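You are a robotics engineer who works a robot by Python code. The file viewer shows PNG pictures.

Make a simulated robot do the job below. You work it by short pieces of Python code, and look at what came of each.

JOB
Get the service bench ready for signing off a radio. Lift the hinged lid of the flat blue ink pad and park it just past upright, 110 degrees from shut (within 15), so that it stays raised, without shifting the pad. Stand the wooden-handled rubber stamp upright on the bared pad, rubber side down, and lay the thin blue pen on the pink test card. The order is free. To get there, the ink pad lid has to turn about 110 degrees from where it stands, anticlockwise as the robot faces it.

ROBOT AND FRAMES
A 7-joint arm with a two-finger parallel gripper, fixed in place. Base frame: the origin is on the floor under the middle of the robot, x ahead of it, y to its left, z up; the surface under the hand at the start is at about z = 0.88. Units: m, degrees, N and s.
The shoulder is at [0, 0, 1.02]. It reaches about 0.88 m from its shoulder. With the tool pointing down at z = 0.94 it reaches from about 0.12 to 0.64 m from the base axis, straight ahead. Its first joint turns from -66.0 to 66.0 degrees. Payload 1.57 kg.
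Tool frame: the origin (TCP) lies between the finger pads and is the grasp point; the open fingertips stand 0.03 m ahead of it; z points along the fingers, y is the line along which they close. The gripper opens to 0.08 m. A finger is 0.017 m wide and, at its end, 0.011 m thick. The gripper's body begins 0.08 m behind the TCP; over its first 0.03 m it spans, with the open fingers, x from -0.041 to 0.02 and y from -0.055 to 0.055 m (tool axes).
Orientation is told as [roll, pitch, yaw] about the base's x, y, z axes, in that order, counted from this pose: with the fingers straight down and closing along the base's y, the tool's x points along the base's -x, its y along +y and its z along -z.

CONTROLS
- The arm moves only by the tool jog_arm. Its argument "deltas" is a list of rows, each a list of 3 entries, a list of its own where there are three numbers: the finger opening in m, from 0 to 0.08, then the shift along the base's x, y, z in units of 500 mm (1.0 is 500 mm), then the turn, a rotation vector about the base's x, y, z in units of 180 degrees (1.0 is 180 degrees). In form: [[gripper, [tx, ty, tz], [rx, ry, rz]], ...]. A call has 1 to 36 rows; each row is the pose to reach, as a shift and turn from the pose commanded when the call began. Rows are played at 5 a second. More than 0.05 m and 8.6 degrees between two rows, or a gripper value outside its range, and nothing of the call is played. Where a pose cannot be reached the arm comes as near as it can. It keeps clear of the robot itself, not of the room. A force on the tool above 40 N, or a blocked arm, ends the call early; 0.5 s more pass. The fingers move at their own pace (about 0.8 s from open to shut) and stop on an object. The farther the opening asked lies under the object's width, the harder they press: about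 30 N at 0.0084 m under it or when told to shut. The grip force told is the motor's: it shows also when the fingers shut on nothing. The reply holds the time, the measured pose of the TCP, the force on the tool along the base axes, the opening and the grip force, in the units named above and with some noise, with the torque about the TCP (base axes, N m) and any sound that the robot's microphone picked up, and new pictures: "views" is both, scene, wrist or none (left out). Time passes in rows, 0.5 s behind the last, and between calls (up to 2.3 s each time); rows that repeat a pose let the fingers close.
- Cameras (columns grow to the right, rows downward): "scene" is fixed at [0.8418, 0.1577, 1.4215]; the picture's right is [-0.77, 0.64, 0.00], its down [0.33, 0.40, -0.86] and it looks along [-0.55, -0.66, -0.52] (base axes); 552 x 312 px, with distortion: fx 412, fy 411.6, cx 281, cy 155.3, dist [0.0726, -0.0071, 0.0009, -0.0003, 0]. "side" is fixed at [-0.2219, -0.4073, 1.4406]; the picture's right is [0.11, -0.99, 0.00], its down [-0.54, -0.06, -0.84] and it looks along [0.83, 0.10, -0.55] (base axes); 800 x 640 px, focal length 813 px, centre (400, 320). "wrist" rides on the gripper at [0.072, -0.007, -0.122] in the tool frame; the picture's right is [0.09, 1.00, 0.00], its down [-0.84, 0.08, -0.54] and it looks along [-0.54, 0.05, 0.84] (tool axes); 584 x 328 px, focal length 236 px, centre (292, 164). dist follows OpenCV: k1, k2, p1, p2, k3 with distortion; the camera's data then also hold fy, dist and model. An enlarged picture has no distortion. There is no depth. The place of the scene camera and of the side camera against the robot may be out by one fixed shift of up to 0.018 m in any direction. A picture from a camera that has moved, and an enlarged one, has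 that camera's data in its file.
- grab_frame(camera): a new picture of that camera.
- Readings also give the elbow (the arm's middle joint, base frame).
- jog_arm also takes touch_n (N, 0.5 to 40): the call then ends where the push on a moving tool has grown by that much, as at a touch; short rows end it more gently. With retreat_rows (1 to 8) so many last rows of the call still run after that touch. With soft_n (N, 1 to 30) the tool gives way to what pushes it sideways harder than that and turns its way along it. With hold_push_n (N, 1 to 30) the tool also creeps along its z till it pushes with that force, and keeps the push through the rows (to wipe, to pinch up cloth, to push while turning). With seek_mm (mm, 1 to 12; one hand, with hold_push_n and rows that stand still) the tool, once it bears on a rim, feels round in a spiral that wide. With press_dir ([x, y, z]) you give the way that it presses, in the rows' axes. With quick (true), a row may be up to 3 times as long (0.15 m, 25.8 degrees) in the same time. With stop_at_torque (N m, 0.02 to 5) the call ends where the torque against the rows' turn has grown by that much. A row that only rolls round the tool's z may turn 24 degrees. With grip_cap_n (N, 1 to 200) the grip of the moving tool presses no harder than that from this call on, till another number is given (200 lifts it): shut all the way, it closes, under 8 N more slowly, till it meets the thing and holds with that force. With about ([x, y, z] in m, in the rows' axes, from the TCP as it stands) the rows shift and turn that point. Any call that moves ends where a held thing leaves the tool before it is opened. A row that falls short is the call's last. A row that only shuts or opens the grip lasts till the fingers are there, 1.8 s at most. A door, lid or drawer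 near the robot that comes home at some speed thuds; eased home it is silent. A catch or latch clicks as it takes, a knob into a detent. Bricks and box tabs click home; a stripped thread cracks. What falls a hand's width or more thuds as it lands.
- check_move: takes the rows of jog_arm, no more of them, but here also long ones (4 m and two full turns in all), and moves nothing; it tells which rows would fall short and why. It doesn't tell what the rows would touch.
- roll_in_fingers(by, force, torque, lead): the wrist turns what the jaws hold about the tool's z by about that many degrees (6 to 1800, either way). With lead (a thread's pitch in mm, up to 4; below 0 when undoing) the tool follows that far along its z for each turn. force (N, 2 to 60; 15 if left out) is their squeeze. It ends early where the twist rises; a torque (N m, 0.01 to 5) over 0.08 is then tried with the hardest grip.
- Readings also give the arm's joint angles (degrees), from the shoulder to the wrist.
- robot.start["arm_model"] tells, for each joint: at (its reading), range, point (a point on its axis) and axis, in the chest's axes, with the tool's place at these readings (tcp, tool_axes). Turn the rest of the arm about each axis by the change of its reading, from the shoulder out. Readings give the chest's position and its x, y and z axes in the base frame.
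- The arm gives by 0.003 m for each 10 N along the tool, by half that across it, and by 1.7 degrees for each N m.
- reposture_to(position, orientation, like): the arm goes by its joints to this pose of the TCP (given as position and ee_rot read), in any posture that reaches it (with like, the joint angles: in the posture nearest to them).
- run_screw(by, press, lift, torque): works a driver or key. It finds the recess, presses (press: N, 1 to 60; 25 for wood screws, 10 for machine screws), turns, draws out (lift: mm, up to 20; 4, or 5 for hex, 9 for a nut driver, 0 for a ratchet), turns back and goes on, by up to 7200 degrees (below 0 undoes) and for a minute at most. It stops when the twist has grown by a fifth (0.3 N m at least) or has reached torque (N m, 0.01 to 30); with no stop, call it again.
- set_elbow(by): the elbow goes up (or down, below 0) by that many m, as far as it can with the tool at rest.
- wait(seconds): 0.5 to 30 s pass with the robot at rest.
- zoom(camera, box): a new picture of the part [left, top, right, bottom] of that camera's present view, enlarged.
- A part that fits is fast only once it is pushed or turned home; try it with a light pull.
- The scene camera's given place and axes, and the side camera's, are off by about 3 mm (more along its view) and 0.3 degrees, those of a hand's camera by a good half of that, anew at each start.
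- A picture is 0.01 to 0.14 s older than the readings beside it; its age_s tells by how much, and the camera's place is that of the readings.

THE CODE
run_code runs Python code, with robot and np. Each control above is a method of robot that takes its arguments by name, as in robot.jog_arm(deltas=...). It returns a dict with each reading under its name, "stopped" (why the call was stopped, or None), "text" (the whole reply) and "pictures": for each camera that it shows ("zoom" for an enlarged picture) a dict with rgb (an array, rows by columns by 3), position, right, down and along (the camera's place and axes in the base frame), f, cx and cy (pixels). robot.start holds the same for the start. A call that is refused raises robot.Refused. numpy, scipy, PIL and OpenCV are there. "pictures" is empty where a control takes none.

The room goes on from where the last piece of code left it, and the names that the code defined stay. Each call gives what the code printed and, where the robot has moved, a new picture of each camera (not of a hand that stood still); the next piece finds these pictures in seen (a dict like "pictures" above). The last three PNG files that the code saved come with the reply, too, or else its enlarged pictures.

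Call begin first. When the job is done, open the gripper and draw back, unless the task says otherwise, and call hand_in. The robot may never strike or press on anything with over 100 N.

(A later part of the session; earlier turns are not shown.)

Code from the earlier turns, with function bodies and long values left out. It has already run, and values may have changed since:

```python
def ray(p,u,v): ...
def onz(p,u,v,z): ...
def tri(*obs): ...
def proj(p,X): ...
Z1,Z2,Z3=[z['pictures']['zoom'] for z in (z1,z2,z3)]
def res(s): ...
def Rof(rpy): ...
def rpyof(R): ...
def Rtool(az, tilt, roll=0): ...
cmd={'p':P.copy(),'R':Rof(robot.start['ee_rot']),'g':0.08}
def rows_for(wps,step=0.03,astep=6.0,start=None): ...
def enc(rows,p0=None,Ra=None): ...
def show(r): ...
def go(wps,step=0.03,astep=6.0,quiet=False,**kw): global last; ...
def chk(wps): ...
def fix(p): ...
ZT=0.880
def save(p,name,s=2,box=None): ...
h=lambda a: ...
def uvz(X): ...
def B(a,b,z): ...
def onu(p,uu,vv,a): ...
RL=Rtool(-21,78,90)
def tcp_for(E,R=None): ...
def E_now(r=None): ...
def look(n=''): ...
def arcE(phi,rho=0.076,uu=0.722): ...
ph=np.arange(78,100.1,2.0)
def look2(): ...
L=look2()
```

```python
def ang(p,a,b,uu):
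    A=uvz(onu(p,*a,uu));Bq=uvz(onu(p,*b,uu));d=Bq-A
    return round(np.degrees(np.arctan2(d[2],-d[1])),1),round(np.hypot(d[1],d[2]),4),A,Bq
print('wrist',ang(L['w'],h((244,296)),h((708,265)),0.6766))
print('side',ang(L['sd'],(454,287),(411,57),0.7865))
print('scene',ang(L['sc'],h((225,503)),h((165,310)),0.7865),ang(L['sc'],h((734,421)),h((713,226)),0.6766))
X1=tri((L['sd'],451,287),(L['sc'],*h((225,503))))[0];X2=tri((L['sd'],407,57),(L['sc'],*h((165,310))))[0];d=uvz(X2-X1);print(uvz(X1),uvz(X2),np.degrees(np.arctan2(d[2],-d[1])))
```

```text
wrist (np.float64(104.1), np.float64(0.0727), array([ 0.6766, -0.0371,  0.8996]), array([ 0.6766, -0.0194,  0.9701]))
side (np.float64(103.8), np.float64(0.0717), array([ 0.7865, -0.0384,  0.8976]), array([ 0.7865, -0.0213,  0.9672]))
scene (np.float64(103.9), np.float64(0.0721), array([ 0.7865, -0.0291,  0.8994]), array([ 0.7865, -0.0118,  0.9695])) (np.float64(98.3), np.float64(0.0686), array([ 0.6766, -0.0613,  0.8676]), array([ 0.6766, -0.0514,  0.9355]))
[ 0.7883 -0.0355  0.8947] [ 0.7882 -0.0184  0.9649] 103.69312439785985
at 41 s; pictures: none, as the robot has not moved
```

```python
ph=np.arange(101,106.1,1.0)
go([(tcp_for(arcE(p,0.076)),RL,None) for p in ph]+[(None,None,None)]*2);print(E_now(),uvz(arcE(106,0.076)))
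go([(tcp_for(B(0.722,-0.028,0.968)),RL,None)],step=0.003)
go([(tcp_for(B(0.70,-0.06,0.99)),RL,None),(tcp_for(B(0.65,-0.10,1.01)),RL,None),(None,None,None)],step=0.015)
show(robot.wait(seconds=2))
L=look2()
```

```text
t 43.1 pos [0.6193, -0.3311, 1.0093] rot [78.0, -0.2, -111.1] F [0.3, 0.4, -0.1] T [-0.02, -0.02, 0.02] gap 0.0799 gf 0.1 q [31.3, 12.8, 72.7, 36.7, 152.8, 22.2, -66.9] stopped None
    ['mean force: [0.24, -0.15, 0.64]', "joints allow a turn about the tool's z of: [250.0, -140.0]"]
[ 0.722  -0.016   0.9639] [ 0.722  -0.0163  0.9651]
t 44.4 pos [0.6134, -0.3419, 1.0126] rot [78.0, -0.1, -111.1] F [0.4, -0.9, 0.3] T [0.0, 0.01, -0.01] gap 0.0799 gf 0.0 q [32.7, 12.9, 71.4, 38.0, 149.6, 22.9, -64.2] stopped None
    ["joints allow a turn about the tool's z of: [240.0, -140.0]"]
t 46.4 pos [0.5172, -0.3748, 1.0556] rot [77.9, -0.1, -111.2] F [-0.7, -0.2, 0.7] T [0.02, 0.01, 0.0] gap 0.0799 gf 0.0 q [43.3, -1.4, 71.1, 55.0, 132.9, 30.4, -52.1] stopped None
    ["joints allow a turn about the tool's z of: [240.0, -140.0]"]
t 48.4 pos [0.5177, -0.3747, 1.0558] rot [78.0, -0.1, -111.2] F [-0.6, -0.9, -0.5] T [0.0, -0.02, 0.01] gap 0.0799 gf 0.0 q [43.3, -1.3, 71.1, 54.9, 133.0, 30.3, -52.2] stopped None
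    ['mean force: [0.0, -0.04, -0.02]']
at 48 s; pictures: scene, wrist, side, lw.png, lsc.png, lsd.png
```

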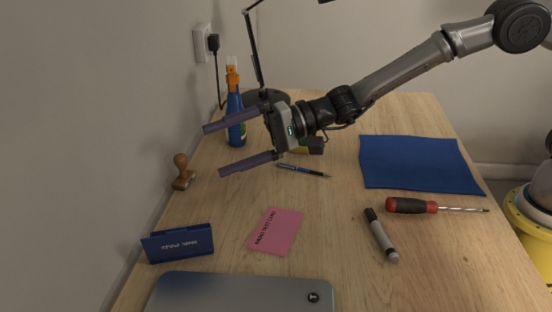

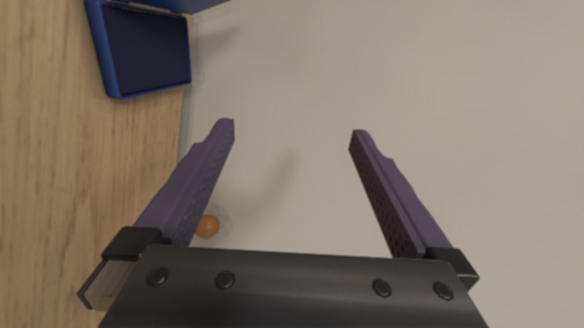

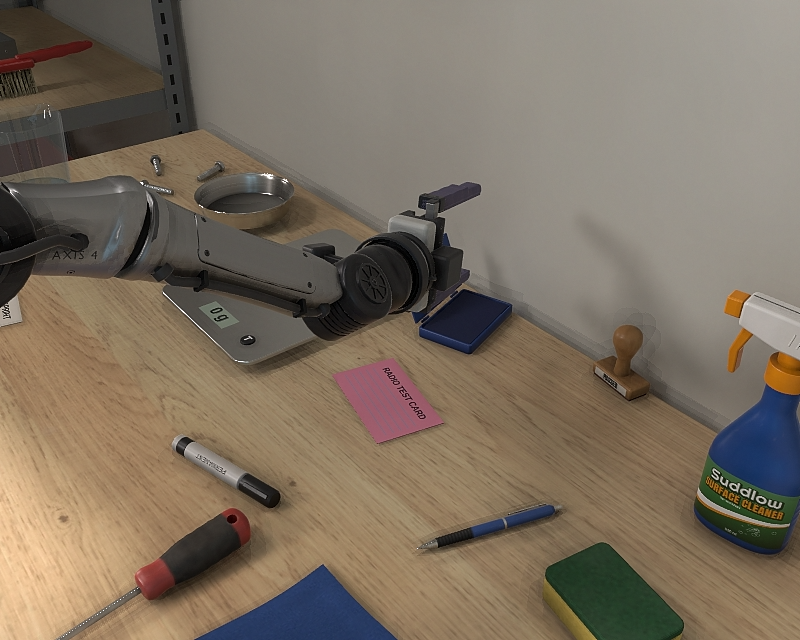

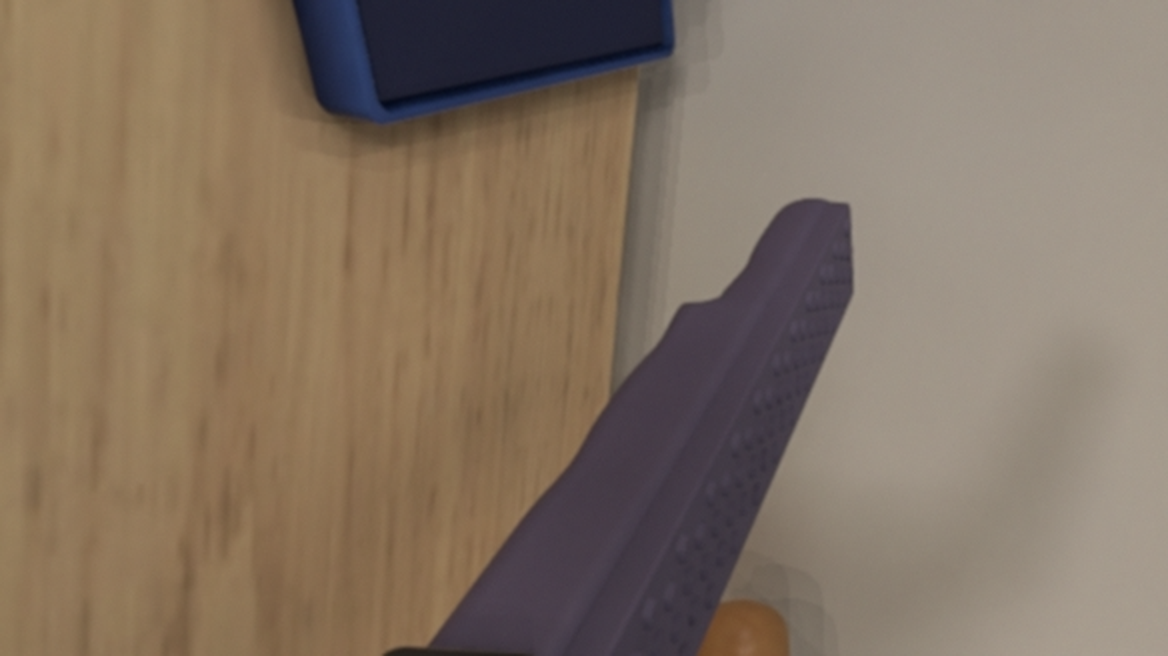

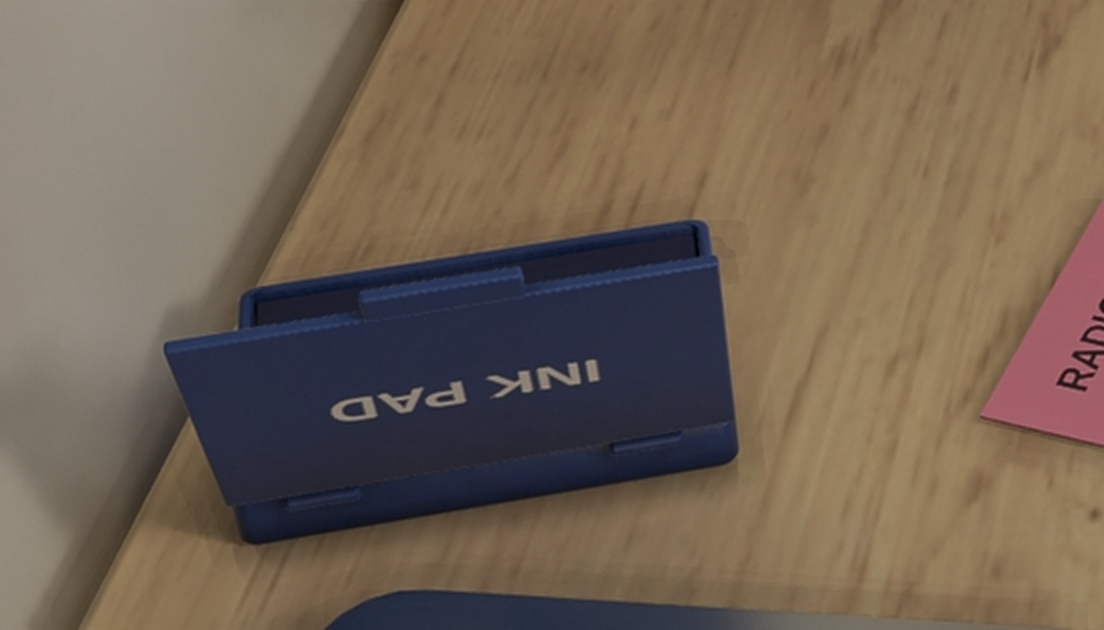

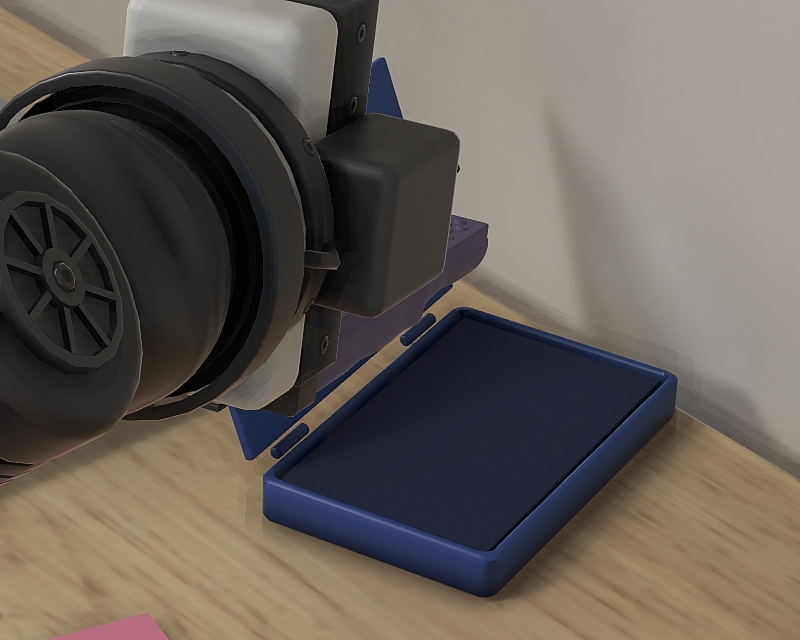

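```python
print('side',ang(L['sd'],(451,287),(385,58),0.7865),'scene',ang(L['sc'],h((225,505)),h((164,349)),0.7865))
wps=[([0.49,-0.40,1.06],Rtool(-26,55,90),0.08),([0.47,-0.43,1.05],Rtool(-36,45,0),0.08),([0.465,-0.495,0.98],Rtool(-47,40,0),0.08)]
c=robot.check_move(deltas=enc([(g,np.array(p),R) for p,R,g in wps]));print(c['text'])
if 'every row' in c['text']:
    go(wps+[(None,None,None)]*2)
    w=robot.grab_frame(camera='wrist');W4=w['pictures']['wrist']
    c=proj(W4,[0.525,-0.563,0.915]);print(c)
    a=robot.zoom(camera='wrist',box=[int(c[0]-110),int(max(0,c[1]-62)),int(c[0]+110),int(max(0,c[1]-62)+124)]);W4z=a['pictures']['zoom'];save(W4z,'w4.png',2)
    b=robot.zoom(camera='scene',box=[135,140,235,197]);SC4=fix(b['pictures']['zoom']);save(SC4,'sc4.png',2)
```

```text
side (np.float64(110.0), np.float64(0.0717), array([ 0.7865, -0.0374,  0.8973]), array([ 0.7865, -0.013 ,  0.9646])) scene (np.float64(111.4), np.float64(0.0741), array([ 0.7865, -0.0285,  0.8994]), array([ 0.7865, -0.0014,  0.9683]))
every row is in reach
t 53.6 pos [0.4644, -0.4957, 0.9791] rot [0.1, -40.0, -47.0] F [-0.5, -0.3, 0.1] T [-0.02, 0.01, -0.02] gap 0.0799 gf 0.0 q [46.9, 38.4, 9.2, 72.3, -0.2, 20.2, 0.3] stopped None
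    ['mean force: [0.19, 0.13, -0.26]', "joints allow a turn about the tool's z of: [170.0, -170.0]"]
[287.6719 126.0043]
at 54 s; pictures: scene, wrist, side, w4.png, sc4.png
```

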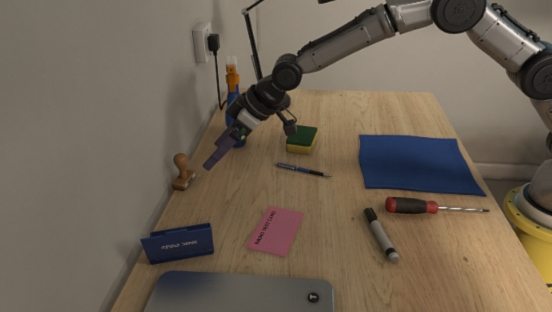

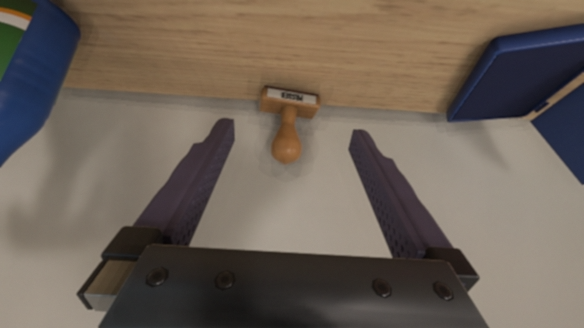

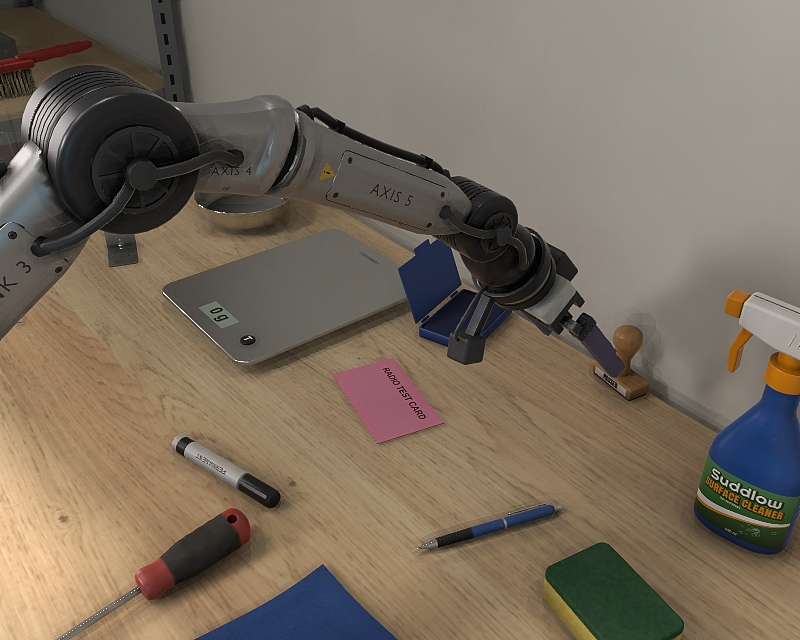

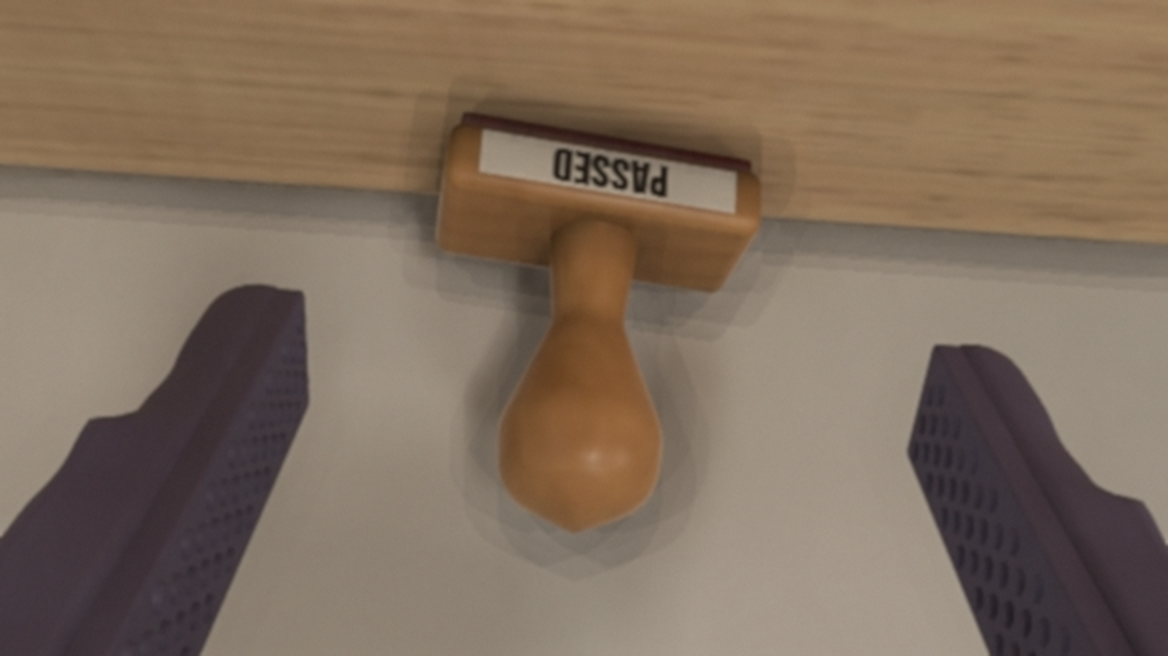

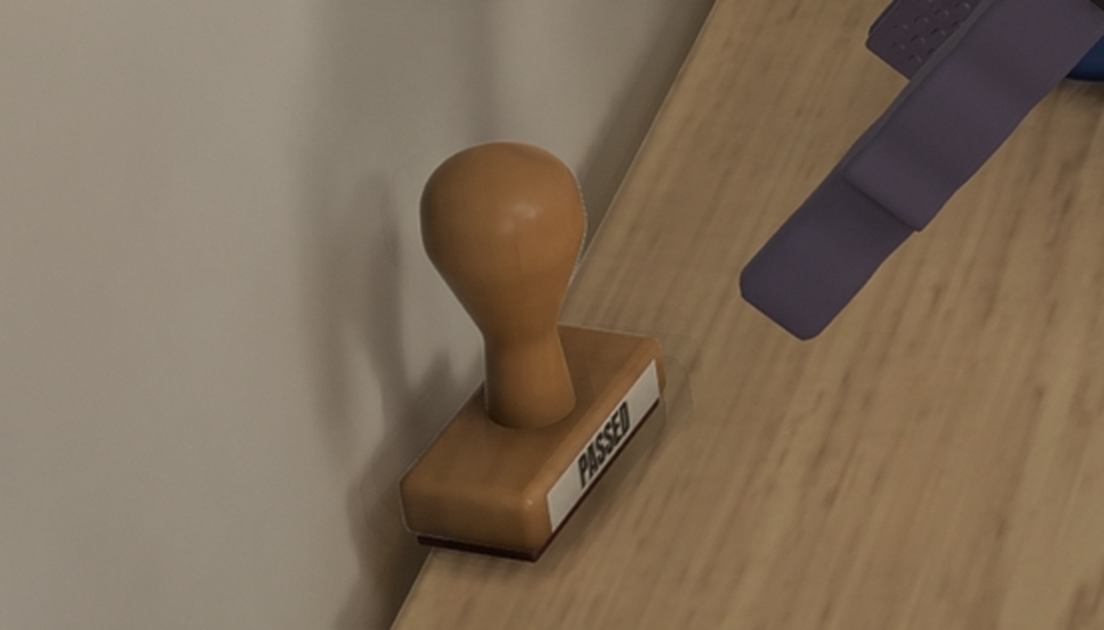

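```python
F3=fix(Z3)
K,e=tri((W4z,*h((580,447))),(SC4,*h((503,215))),(F3,418,180));print('knob',K,e)
print('knob dia',162/2/W4z['f']*((K-W4z['position'])@W4z['along']),167/2/SC4['f']*((K-SC4['position'])@SC4['along']),187/F3['f']*((K-F3['position'])@F3['along']))
c1=tri((W4z,*h((751,162))),(SC4,*h((537,561))),(F3,209,390));c2=tri((W4z,*h((464,113))),(F3,424,562));print(c1,c2)
for p,q in [(W4z,h((751,162))),(W4z,h((464,113))),(F3,(209,390)),(F3,(424,562)),(F3,(532,519)),(SC4,h((537,561))),(SC4,h((418,544)))]: print(onz(p,*q,ZT))
print('top',tri((W4z,*h((577,533))),(SC4,*h((500,160))))[0])
print('label',tri((W4z,*h((736,213))),(SC4,*h((547,494))),(F3,221,345)),tri((W4z,*h((479,172))),(SC4,*h((654,360))),(F3,408,492)))
print('edge',onz(W4z,*h((0,166)),ZT),onz(W4z,*h((1168,243)),ZT))
# wall: outlet corner and shadows
print('pad rim',[uvz(onz(L['sd'],*q,0.8935)) for q in [(275,476),(487,552),(667,373),(462,316)]])
```

```text
knob [ 0.5253 -0.5629  0.9394] [0.0008 0.0007 0.0002]
knob dia 0.03126531931157669 0.0329313854967012 0.03247964961864209
(array([ 0.5416, -0.5359,  0.8785]), array([0.0007, 0.0015, 0.0007])) (array([ 0.4938, -0.5693,  0.88  ]), array([0.0001, 0.0001]))
[ 0.5406 -0.5355  0.88  ]
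[ 0.4937 -0.5692  0.88  ]
[ 0.5405 -0.5362  0.88  ]
[ 0.494  -0.5693  0.88  ]
[ 0.5085 -0.5897  0.88  ]
[ 0.5427 -0.5317  0.88  ]
[ 0.558  -0.5519  0.88  ]
top [ 0.5254 -0.5606  0.9555]
label (array([ 0.5372, -0.536 ,  0.8924]), array([0.0007, 0.0011, 0.0005])) (array([ 0.4964, -0.5649,  0.8925]), array([0.0012, 0.0015, 0.0005]))
edge [ 0.4432 -0.6631  0.88  ] [ 0.6201 -0.4827  0.88  ]
pad rim [array([ 0.6794, -0.0429,  0.8935]), array([ 0.6786, -0.108 ,  0.8935]), array([ 0.7833, -0.1086,  0.8935]), array([ 0.7795, -0.0451,  0.8935])]
at 54 s; pictures: none, as the robot has not moved
```

```python
RS=Rtool(-47,45)
KN=np.array([0.5250,-0.5627,0.9394]);off=np.array([0,0,0.015])
def tcpK(K,R): return np.array(K)-R@off
KI=np.array([0.44,-0.43,0.9394]);KP=B(0.7315,-0.0745,0.9394+0.011)
chk([(tcpK(KN,RS),RS),(tcpK(KN+[0,0,0.04],RS),RS),(tcpK(KI+[0,0,0.04],Rtool(-84,45)),Rtool(-84,45)),(tcpK(KI,Rtool(-84,45)),Rtool(-84,45)),(tcpK(KI+[0,0,0.08],Rtool(-45,45)),Rtool(-45,45)),(tcpK(KI,Rtool(-5,45)),Rtool(-5,45)),(tcpK(KP+[0,0,0.04],Rtool(-30,45)),Rtool(-30,45)),(tcpK(KP,Rtool(-30,45)),Rtool(-30,45))])
go([(tcpK(KN,RS)-0.04*RS[:,2],RS,0.06)],step=0.015)
go([(tcpK(KN,RS)-0.006*RS[:,2],RS,0.06),(None,None,None),(None,None,None)],step=0.005,touch_n=3)
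a=robot.zoom(camera='wrist',box=[192,75,392,187]);W5=a['pictures']['zoom'];save(W5,'w5.png',2)
b=robot.zoom(camera='scene',box=[135,130,235,197]);SC5=fix(b['pictures']['zoom']);save(SC5,'sc5.png',2)
c=robot.zoom(camera='side',box=[560,300,690,404]);SD5=fix(c['pictures']['zoom']);save(SD5,'sd5.png',1)
```

```text
every row is in reach
t 54.8 pos [0.4973, -0.5338, 0.9773] rot [0.3, -44.9, -47.1] F [-0.4, 0.2, 0.3] T [-0.01, 0.0, 0.02] gap 0.0601 gf 0.0 q [47.1, 46.7, 6.7, 62.1, 0.7, 19.8, -0.6] stopped None
    ["joints allow a turn about the tool's z of: [170.0, -170.0]"]
t 56.7 pos [0.5145, -0.5519, 0.9543] rot [0.3, -44.9, -47.1] F [-0.3, -0.2, -0.3] T [-0.02, -0.03, 0.0] gap 0.0601 gf 0.0 q [47.1, 53.4, 5.2, 55.0, 0.5, 21.5, -0.4] stopped None
    ['mean force: [0.18, 0.04, 0.35]', "joints allow a turn about the tool's z of: [170.0, -170.0]"]
at 57 s; pictures: scene, wrist, side, w5.png, sc5.png, sd5.png
```

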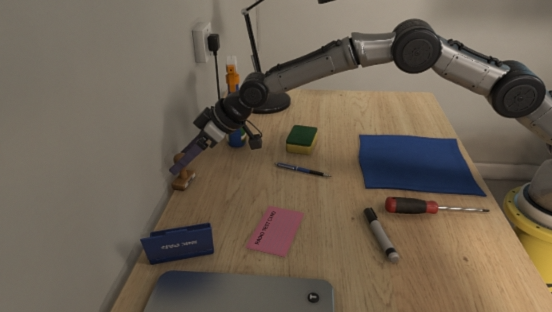

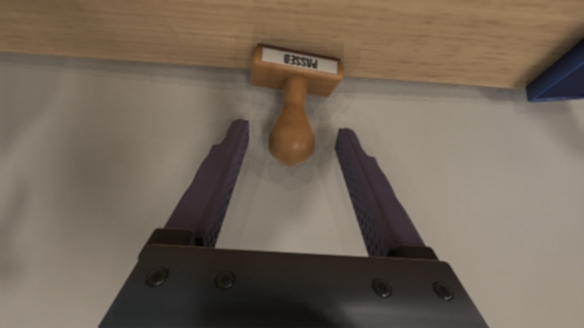

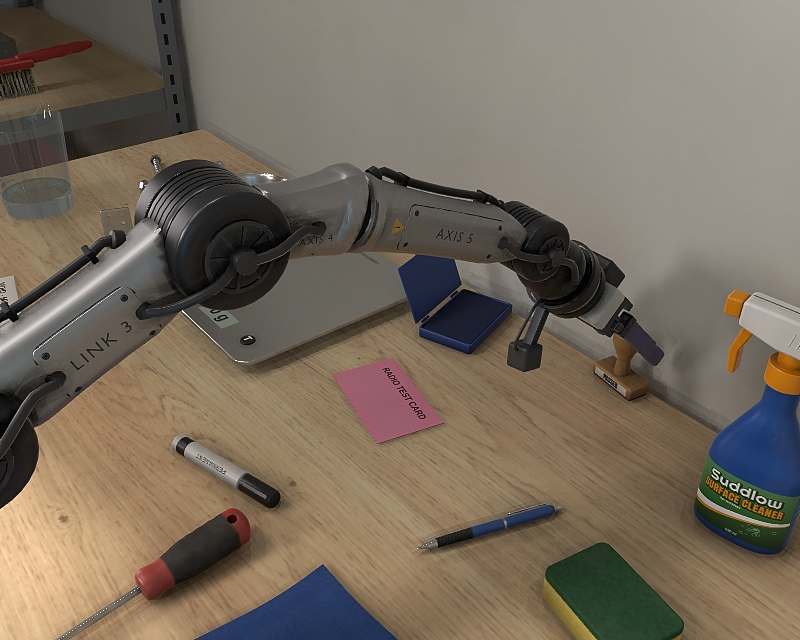

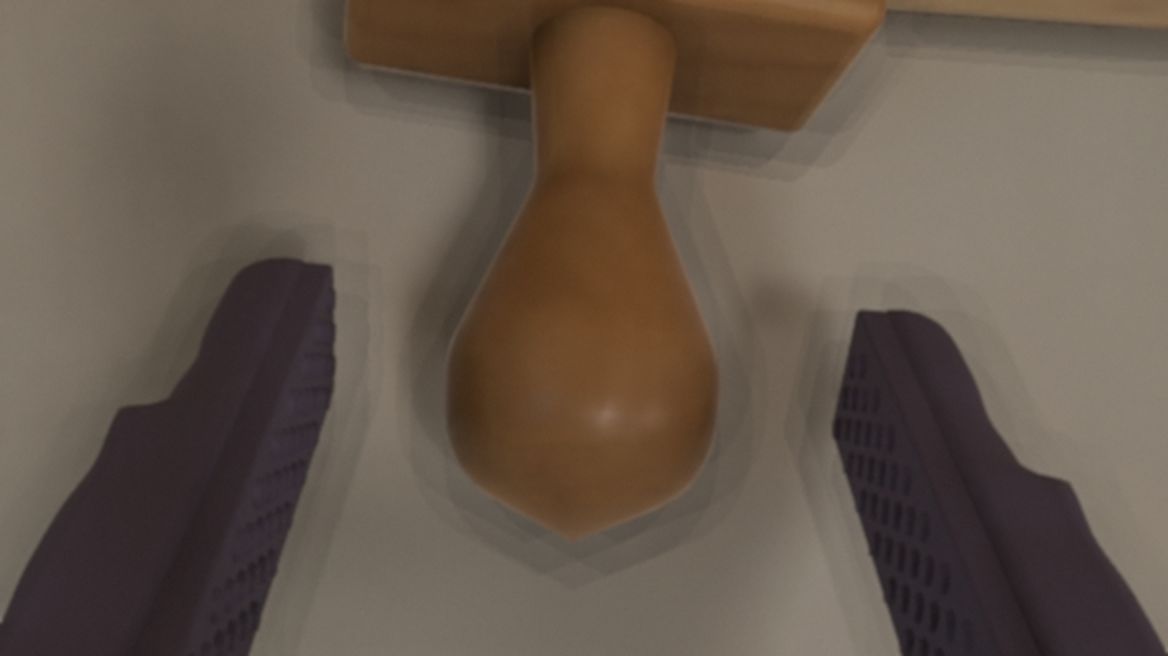

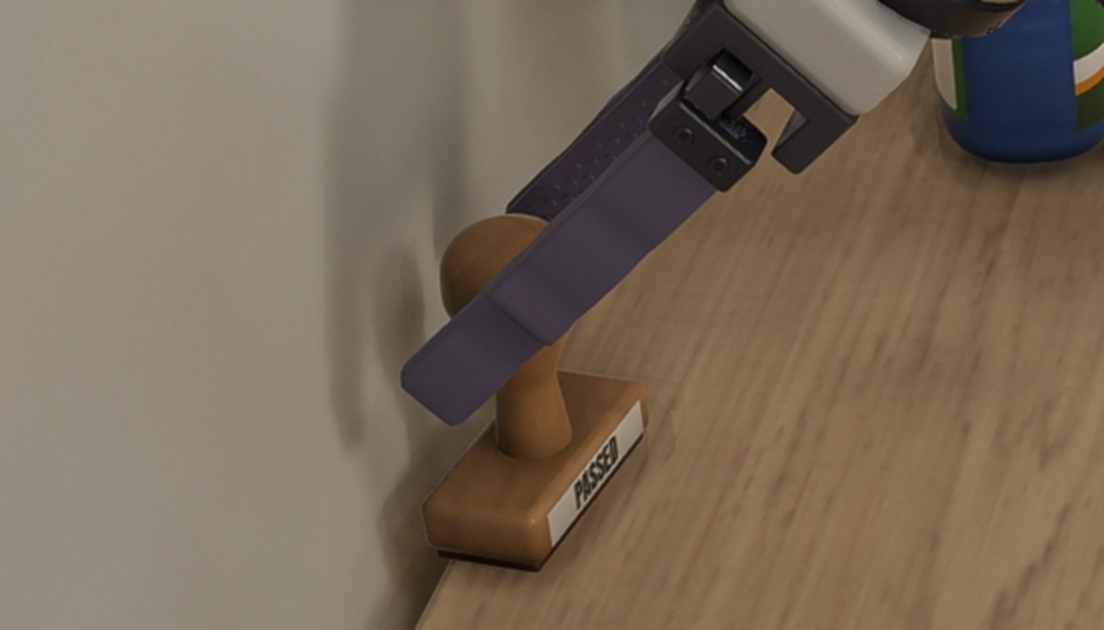

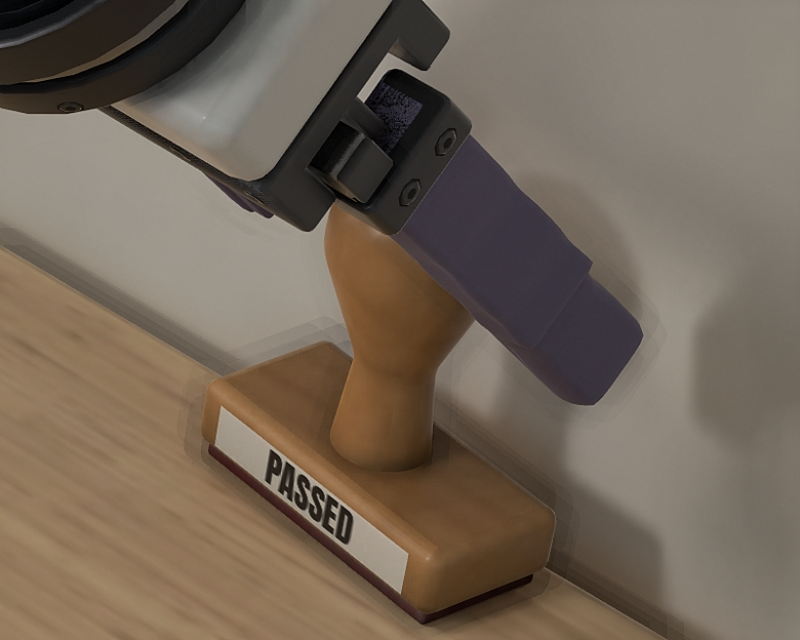

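```python
go([(tcpK(KN+[0,0,0.0005],RS)-0.001*RS[:,2],RS,0.045),(None,None,None)],step=0.003)
go([(None,None,0.0)]+[(None,None,None)]*5,grip_cap_n=14)
PG=np.array(last['position'])
go([(cmd['p']+[0,0,0.01],None,None)],step=0.003)
go([(cmd['p']+[-0.015,0.016,0.025],None,None),(None,None,None),(None,None,None)],step=0.008)
a=robot.zoom(camera='wrist',box=[172,35,412,170]);W6=a['pictures']['zoom'];save(W6,'w5.png',2)
b=robot.zoom(camera='scene',box=[135,110,255,190]);SC6=fix(b['pictures']['zoom']);save(SC6,'sc5.png',2)
```

```text
t 57.4 pos [0.5166, -0.5541, 0.9512] rot [0.3, -44.9, -47.1] F [0.1, -0.7, -0.5] T [0.01, -0.01, -0.01] gap 0.045 gf 0.0 q [47.0, 54.3, 5.0, 54.1, 0.4, 21.8, -0.3] stopped None
    ["joints allow a turn about the tool's z of: [170.0, -170.0]"]
t 59.6 pos [0.5167, -0.5541, 0.9512] rot [0.3, -44.9, -47.1] F [0.2, 0.8, -0.1] T [0.02, -0.01, -0.01] gap 0.0302 gf 11.3 q [47.0, 54.3, 5.0, 54.1, 0.5, 21.8, -0.3] stopped None
    ['mean force: [0.06, -0.03, 0.04]', "joints allow a turn about the tool's z of: [170.0, -170.0]"]
t 60.8 pos [0.5175, -0.5535, 0.9616] rot [0.3, -44.9, -47.1] F [0.3, -0.5, -0.4] T [0.0, 0.03, 0.02] gap 0.0302 gf 11.7 q [47.0, 53.9, 4.5, 53.8, 0.4, 23.1, -0.3] stopped None
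    ["joints allow a turn about the tool's z of: [170.0, -170.0]"]
t 62.2 pos [0.5011, -0.5406, 0.9858] rot [0.3, -44.9, -47.1] F [0.0, -1.1, -1.1] T [-0.05, 0.01, -0.01] gap 0.0302 gf 11.7 q [47.1, 47.7, 5.8, 59.5, 0.7, 22.2, -0.6] stopped None
    ['mean force: [-0.44, 0.21, -0.35]', "joints allow a turn about the tool's z of: [170.0, -170.0]"]
at 62 s; pictures: scene, wrist, side, w5.png, sc5.png
```

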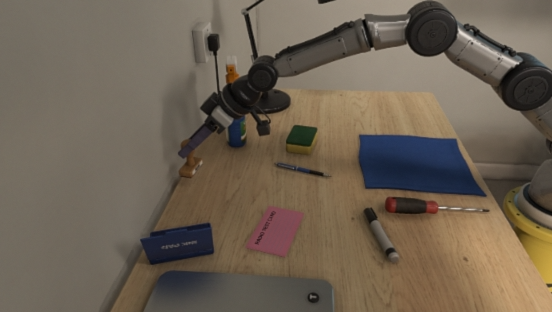

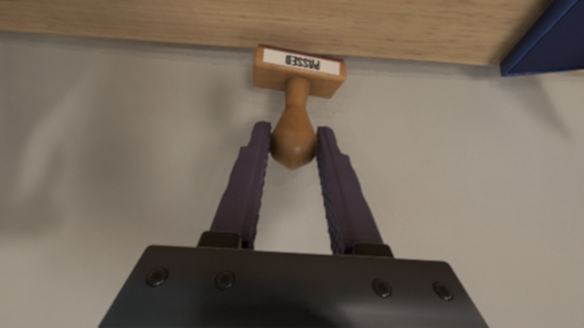

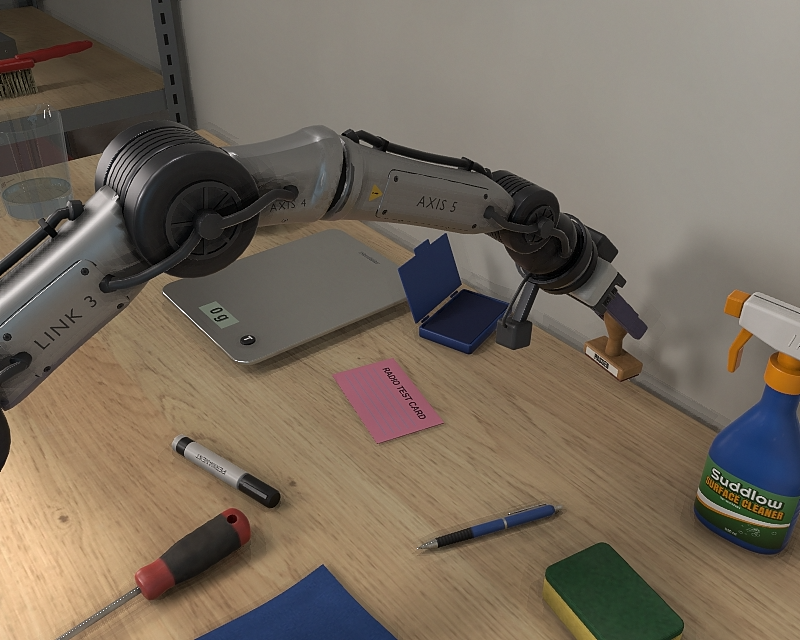

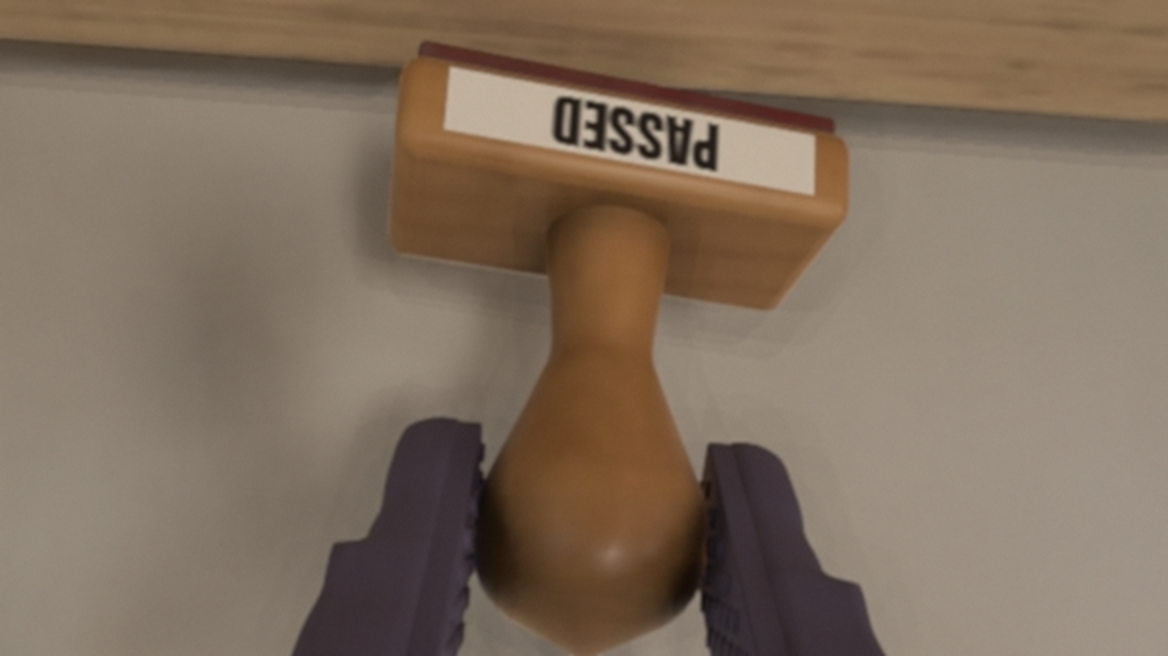

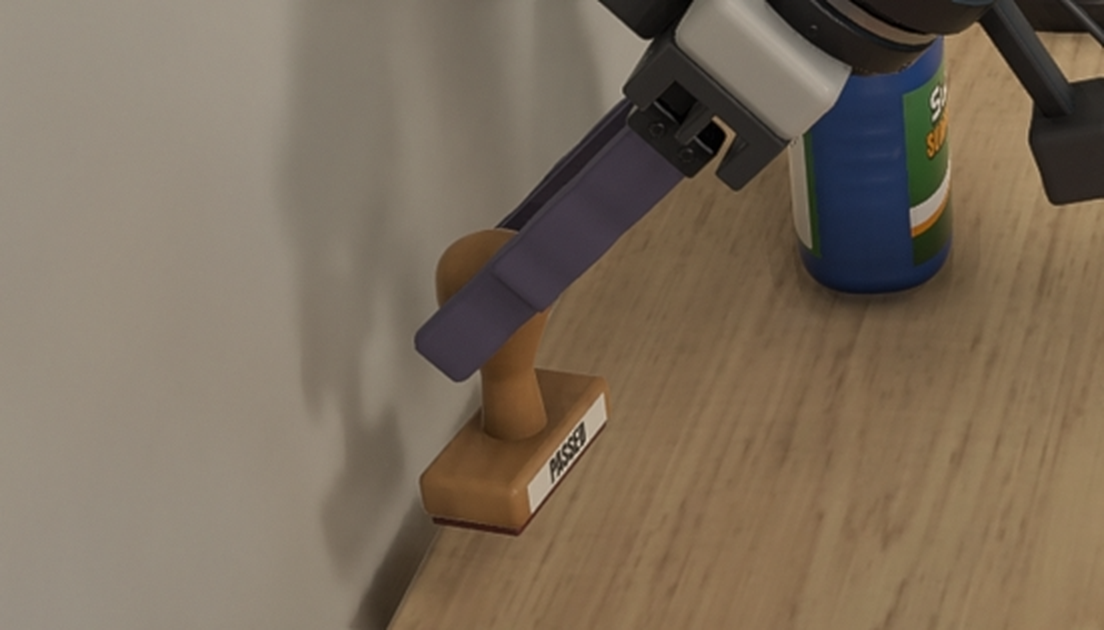

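```python
RI=Rtool(-84,45);off=np.array([0,0,0.016])
go([(tcpK(KI+[0,0,0.04],RI),RI,None)],step=0.012,astep=3.5)
go([(tcpK(KI+[0,0,0.008],RI),RI,None),(None,None,None)],step=0.008)
p0=cmd['p'].copy()
r=go([(p0-[0,0,0.011],None,None)],step=0.0008,touch_n=1.5)
cmd['R']=RI.copy();cmd['p']=np.array([p0[0],p0[1],r['position'][2]]);print(PG)
a=robot.zoom(camera='wrist',box=[172,35,412,170]);W7=a['pictures']['zoom'];save(W7,'w5.png',2)
b=robot.zoom(camera='scene',box=[195,140,315,220]);SC7=fix(b['pictures']['zoom']);save(SC7,'sc5.png',2)
```

```text
t 65.0 pos [0.4372, -0.4167, 0.9907] rot [0.2, -45.1, -84.1] F [-0.1, 0.7, -0.4] T [0.01, -0.01, 0.0] gap 0.0302 gf 11.6 q [31.8, 23.8, 27.7, 71.5, -57.6, 41.3, 92.0] stopped None
    ["joints allow a turn about the tool's z of: [90.0, -260.0]"]
t 66.2 pos [0.4409, -0.4184, 0.9567] rot [0.3, -45.1, -84.0] F [0.7, -0.4, -0.7] T [0.0, -0.01, -0.01] gap 0.0302 gf 11.6 q [31.9, 25.3, 31.0, 70.9, -61.8, 39.2, 97.4] stopped None
    ["joints allow a turn about the tool's z of: [80.0, -270.0]"]
t 69.1 pos [0.4382, -0.4193, 0.952] rot [0.3, -45.0, -84.0] F [-0.1, 1.1, 0.4] T [-0.01, -0.04, -0.01] gap 0.0302 gf 11.6 q [32.0, 25.4, 31.7, 70.8, -62.6, 38.7, 98.4] stopped stopped in row 12: the force on the tool changed by as much as was asked; the commanded pose now lies on the row's line, as far along as the tool got
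    ["joints allow a turn about the tool's z of: [90.0, -270.0]", "stopped in row 12: the force on the tool changed by as much as was asked; the commanded pose now lies on the row's line, as far along as the tool got"]
!! short/stopped; target [ 0.4388 -0.4187  0.9477]
[ 0.5167 -0.5541  0.9512]
at 69 s; pictures: scene, wrist, side, w5.png, sc5.png
```

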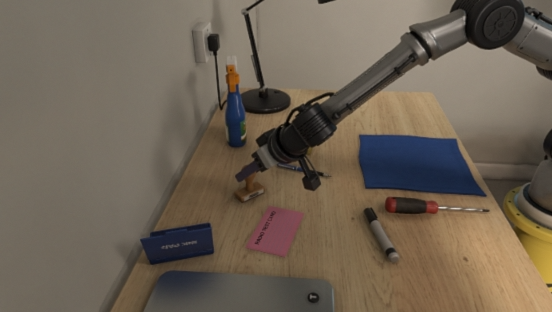

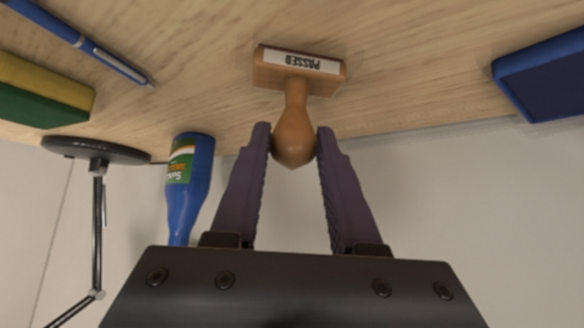

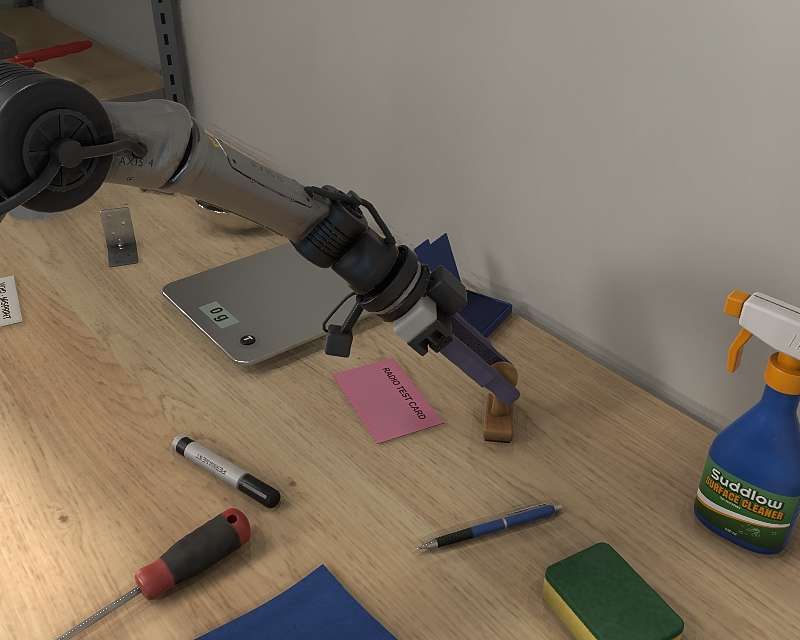

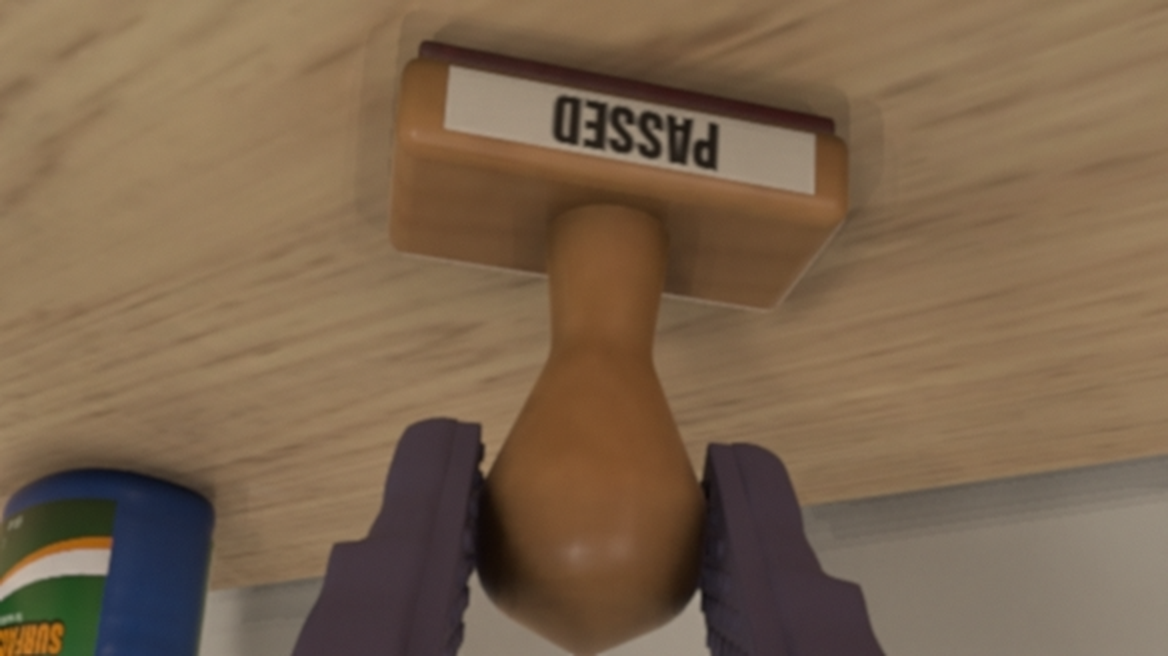

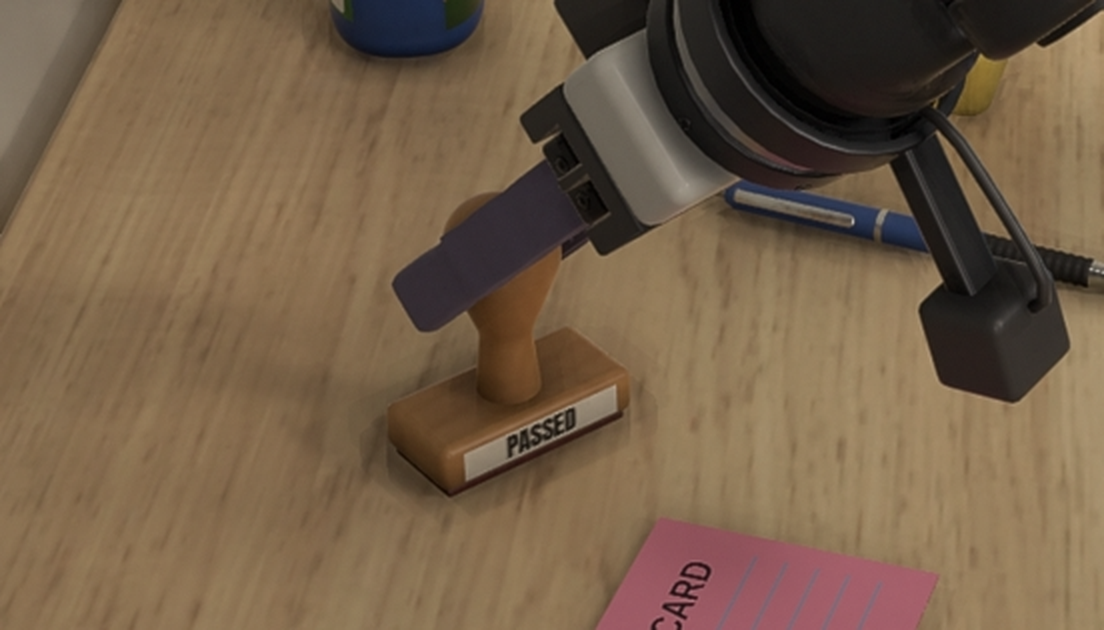

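```python
KI2=np.array(last['position'])+Rof(last['ee_rot'])@off;print(KI2)
go([(cmd['p']-[0,0,0.0004],None,None),(None,None,0.036),(None,None,0.036),(None,None,0.05),(None,None,0.065),(None,None,None)])
go([(tcpK(KI2,RI)-0.04*RI[:,2],RI,0.065)],step=0.008)
wps=[]
for az in np.linspace(-84,-5,17)[1:]:
    R=Rtool(az,45);wps.append((tcpK(KI2,R)-0.04*R[:,2],R,None))
go(wps+[(None,None,None)])
RJ=Rtool(-5,45);KI2[2]=0.940
go([(tcpK(KI2,RJ)-0.004*RJ[:,2],RJ,0.06),(None,None,None),(None,None,None)],step=0.005,touch_n=3)
a=robot.zoom(camera='wrist',box=[172,35,412,170]);W8=a['pictures']['zoom'];save(W8,'w5.png',2)
b=robot.zoom(camera='scene',box=[195,140,315,220]);SC8=fix(b['pictures']['zoom']);save(SC8,'sc5.png',2)
```

```text
[ 0.4395 -0.4305  0.9407]
t 70.9 pos [0.4382, -0.4193, 0.9518] rot [0.3, -45.0, -84.0] F [0.2, 0.5, 0.8] T [-0.01, 0.01, -0.02] gap 0.0653 gf 0.0 q [32.0, 25.4, 31.7, 70.8, -62.6, 38.7, 98.4] stopped None
    ['mean force: [-0.12, -0.03, 0.07]', "joints allow a turn about the tool's z of: [90.0, -270.0]"]
t 72.3 pos [0.4345, -0.3909, 0.9812] rot [0.4, -45.1, -84.2] F [-0.3, 0.8, 0.0] T [0.03, -0.01, 0.0] gap 0.0653 gf 0.1 q [29.4, 20.6, 31.3, 74.2, -60.3, 41.4, 97.5] stopped None
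    ["joints allow a turn about the tool's z of: [80.0, -270.0]"]
t 76.1 pos [0.3995, -0.4273, 0.9797] rot [-0.4, -44.8, -5.0] F [-0.5, -0.1, 0.2] T [0.02, -0.02, -0.01] gap 0.0653 gf 0.0 q [59.4, 36.0, -0.5, 94.9, -115.4, -39.1, 76.9] stopped None
    ["joints allow a turn about the tool's z of: [90.0, -250.0]"]
t 78.2 pos [0.4247, -0.4297, 0.9529] rot [0.2, -45.1, -5.5] F [0.4, -0.8, -0.3] T [0.0, 0.01, 0.0] gap 0.0608 gf 0.0 q [57.2, 40.1, 0.5, 91.8, -112.3, -37.2, 75.2] stopped None
    ['mean force: [0.15, -0.1, -0.04]', "joints allow a turn about the tool's z of: [90.0, -250.0]"]
at 78 s; pictures: scene, wrist, side, w5.png, sc5.png
```

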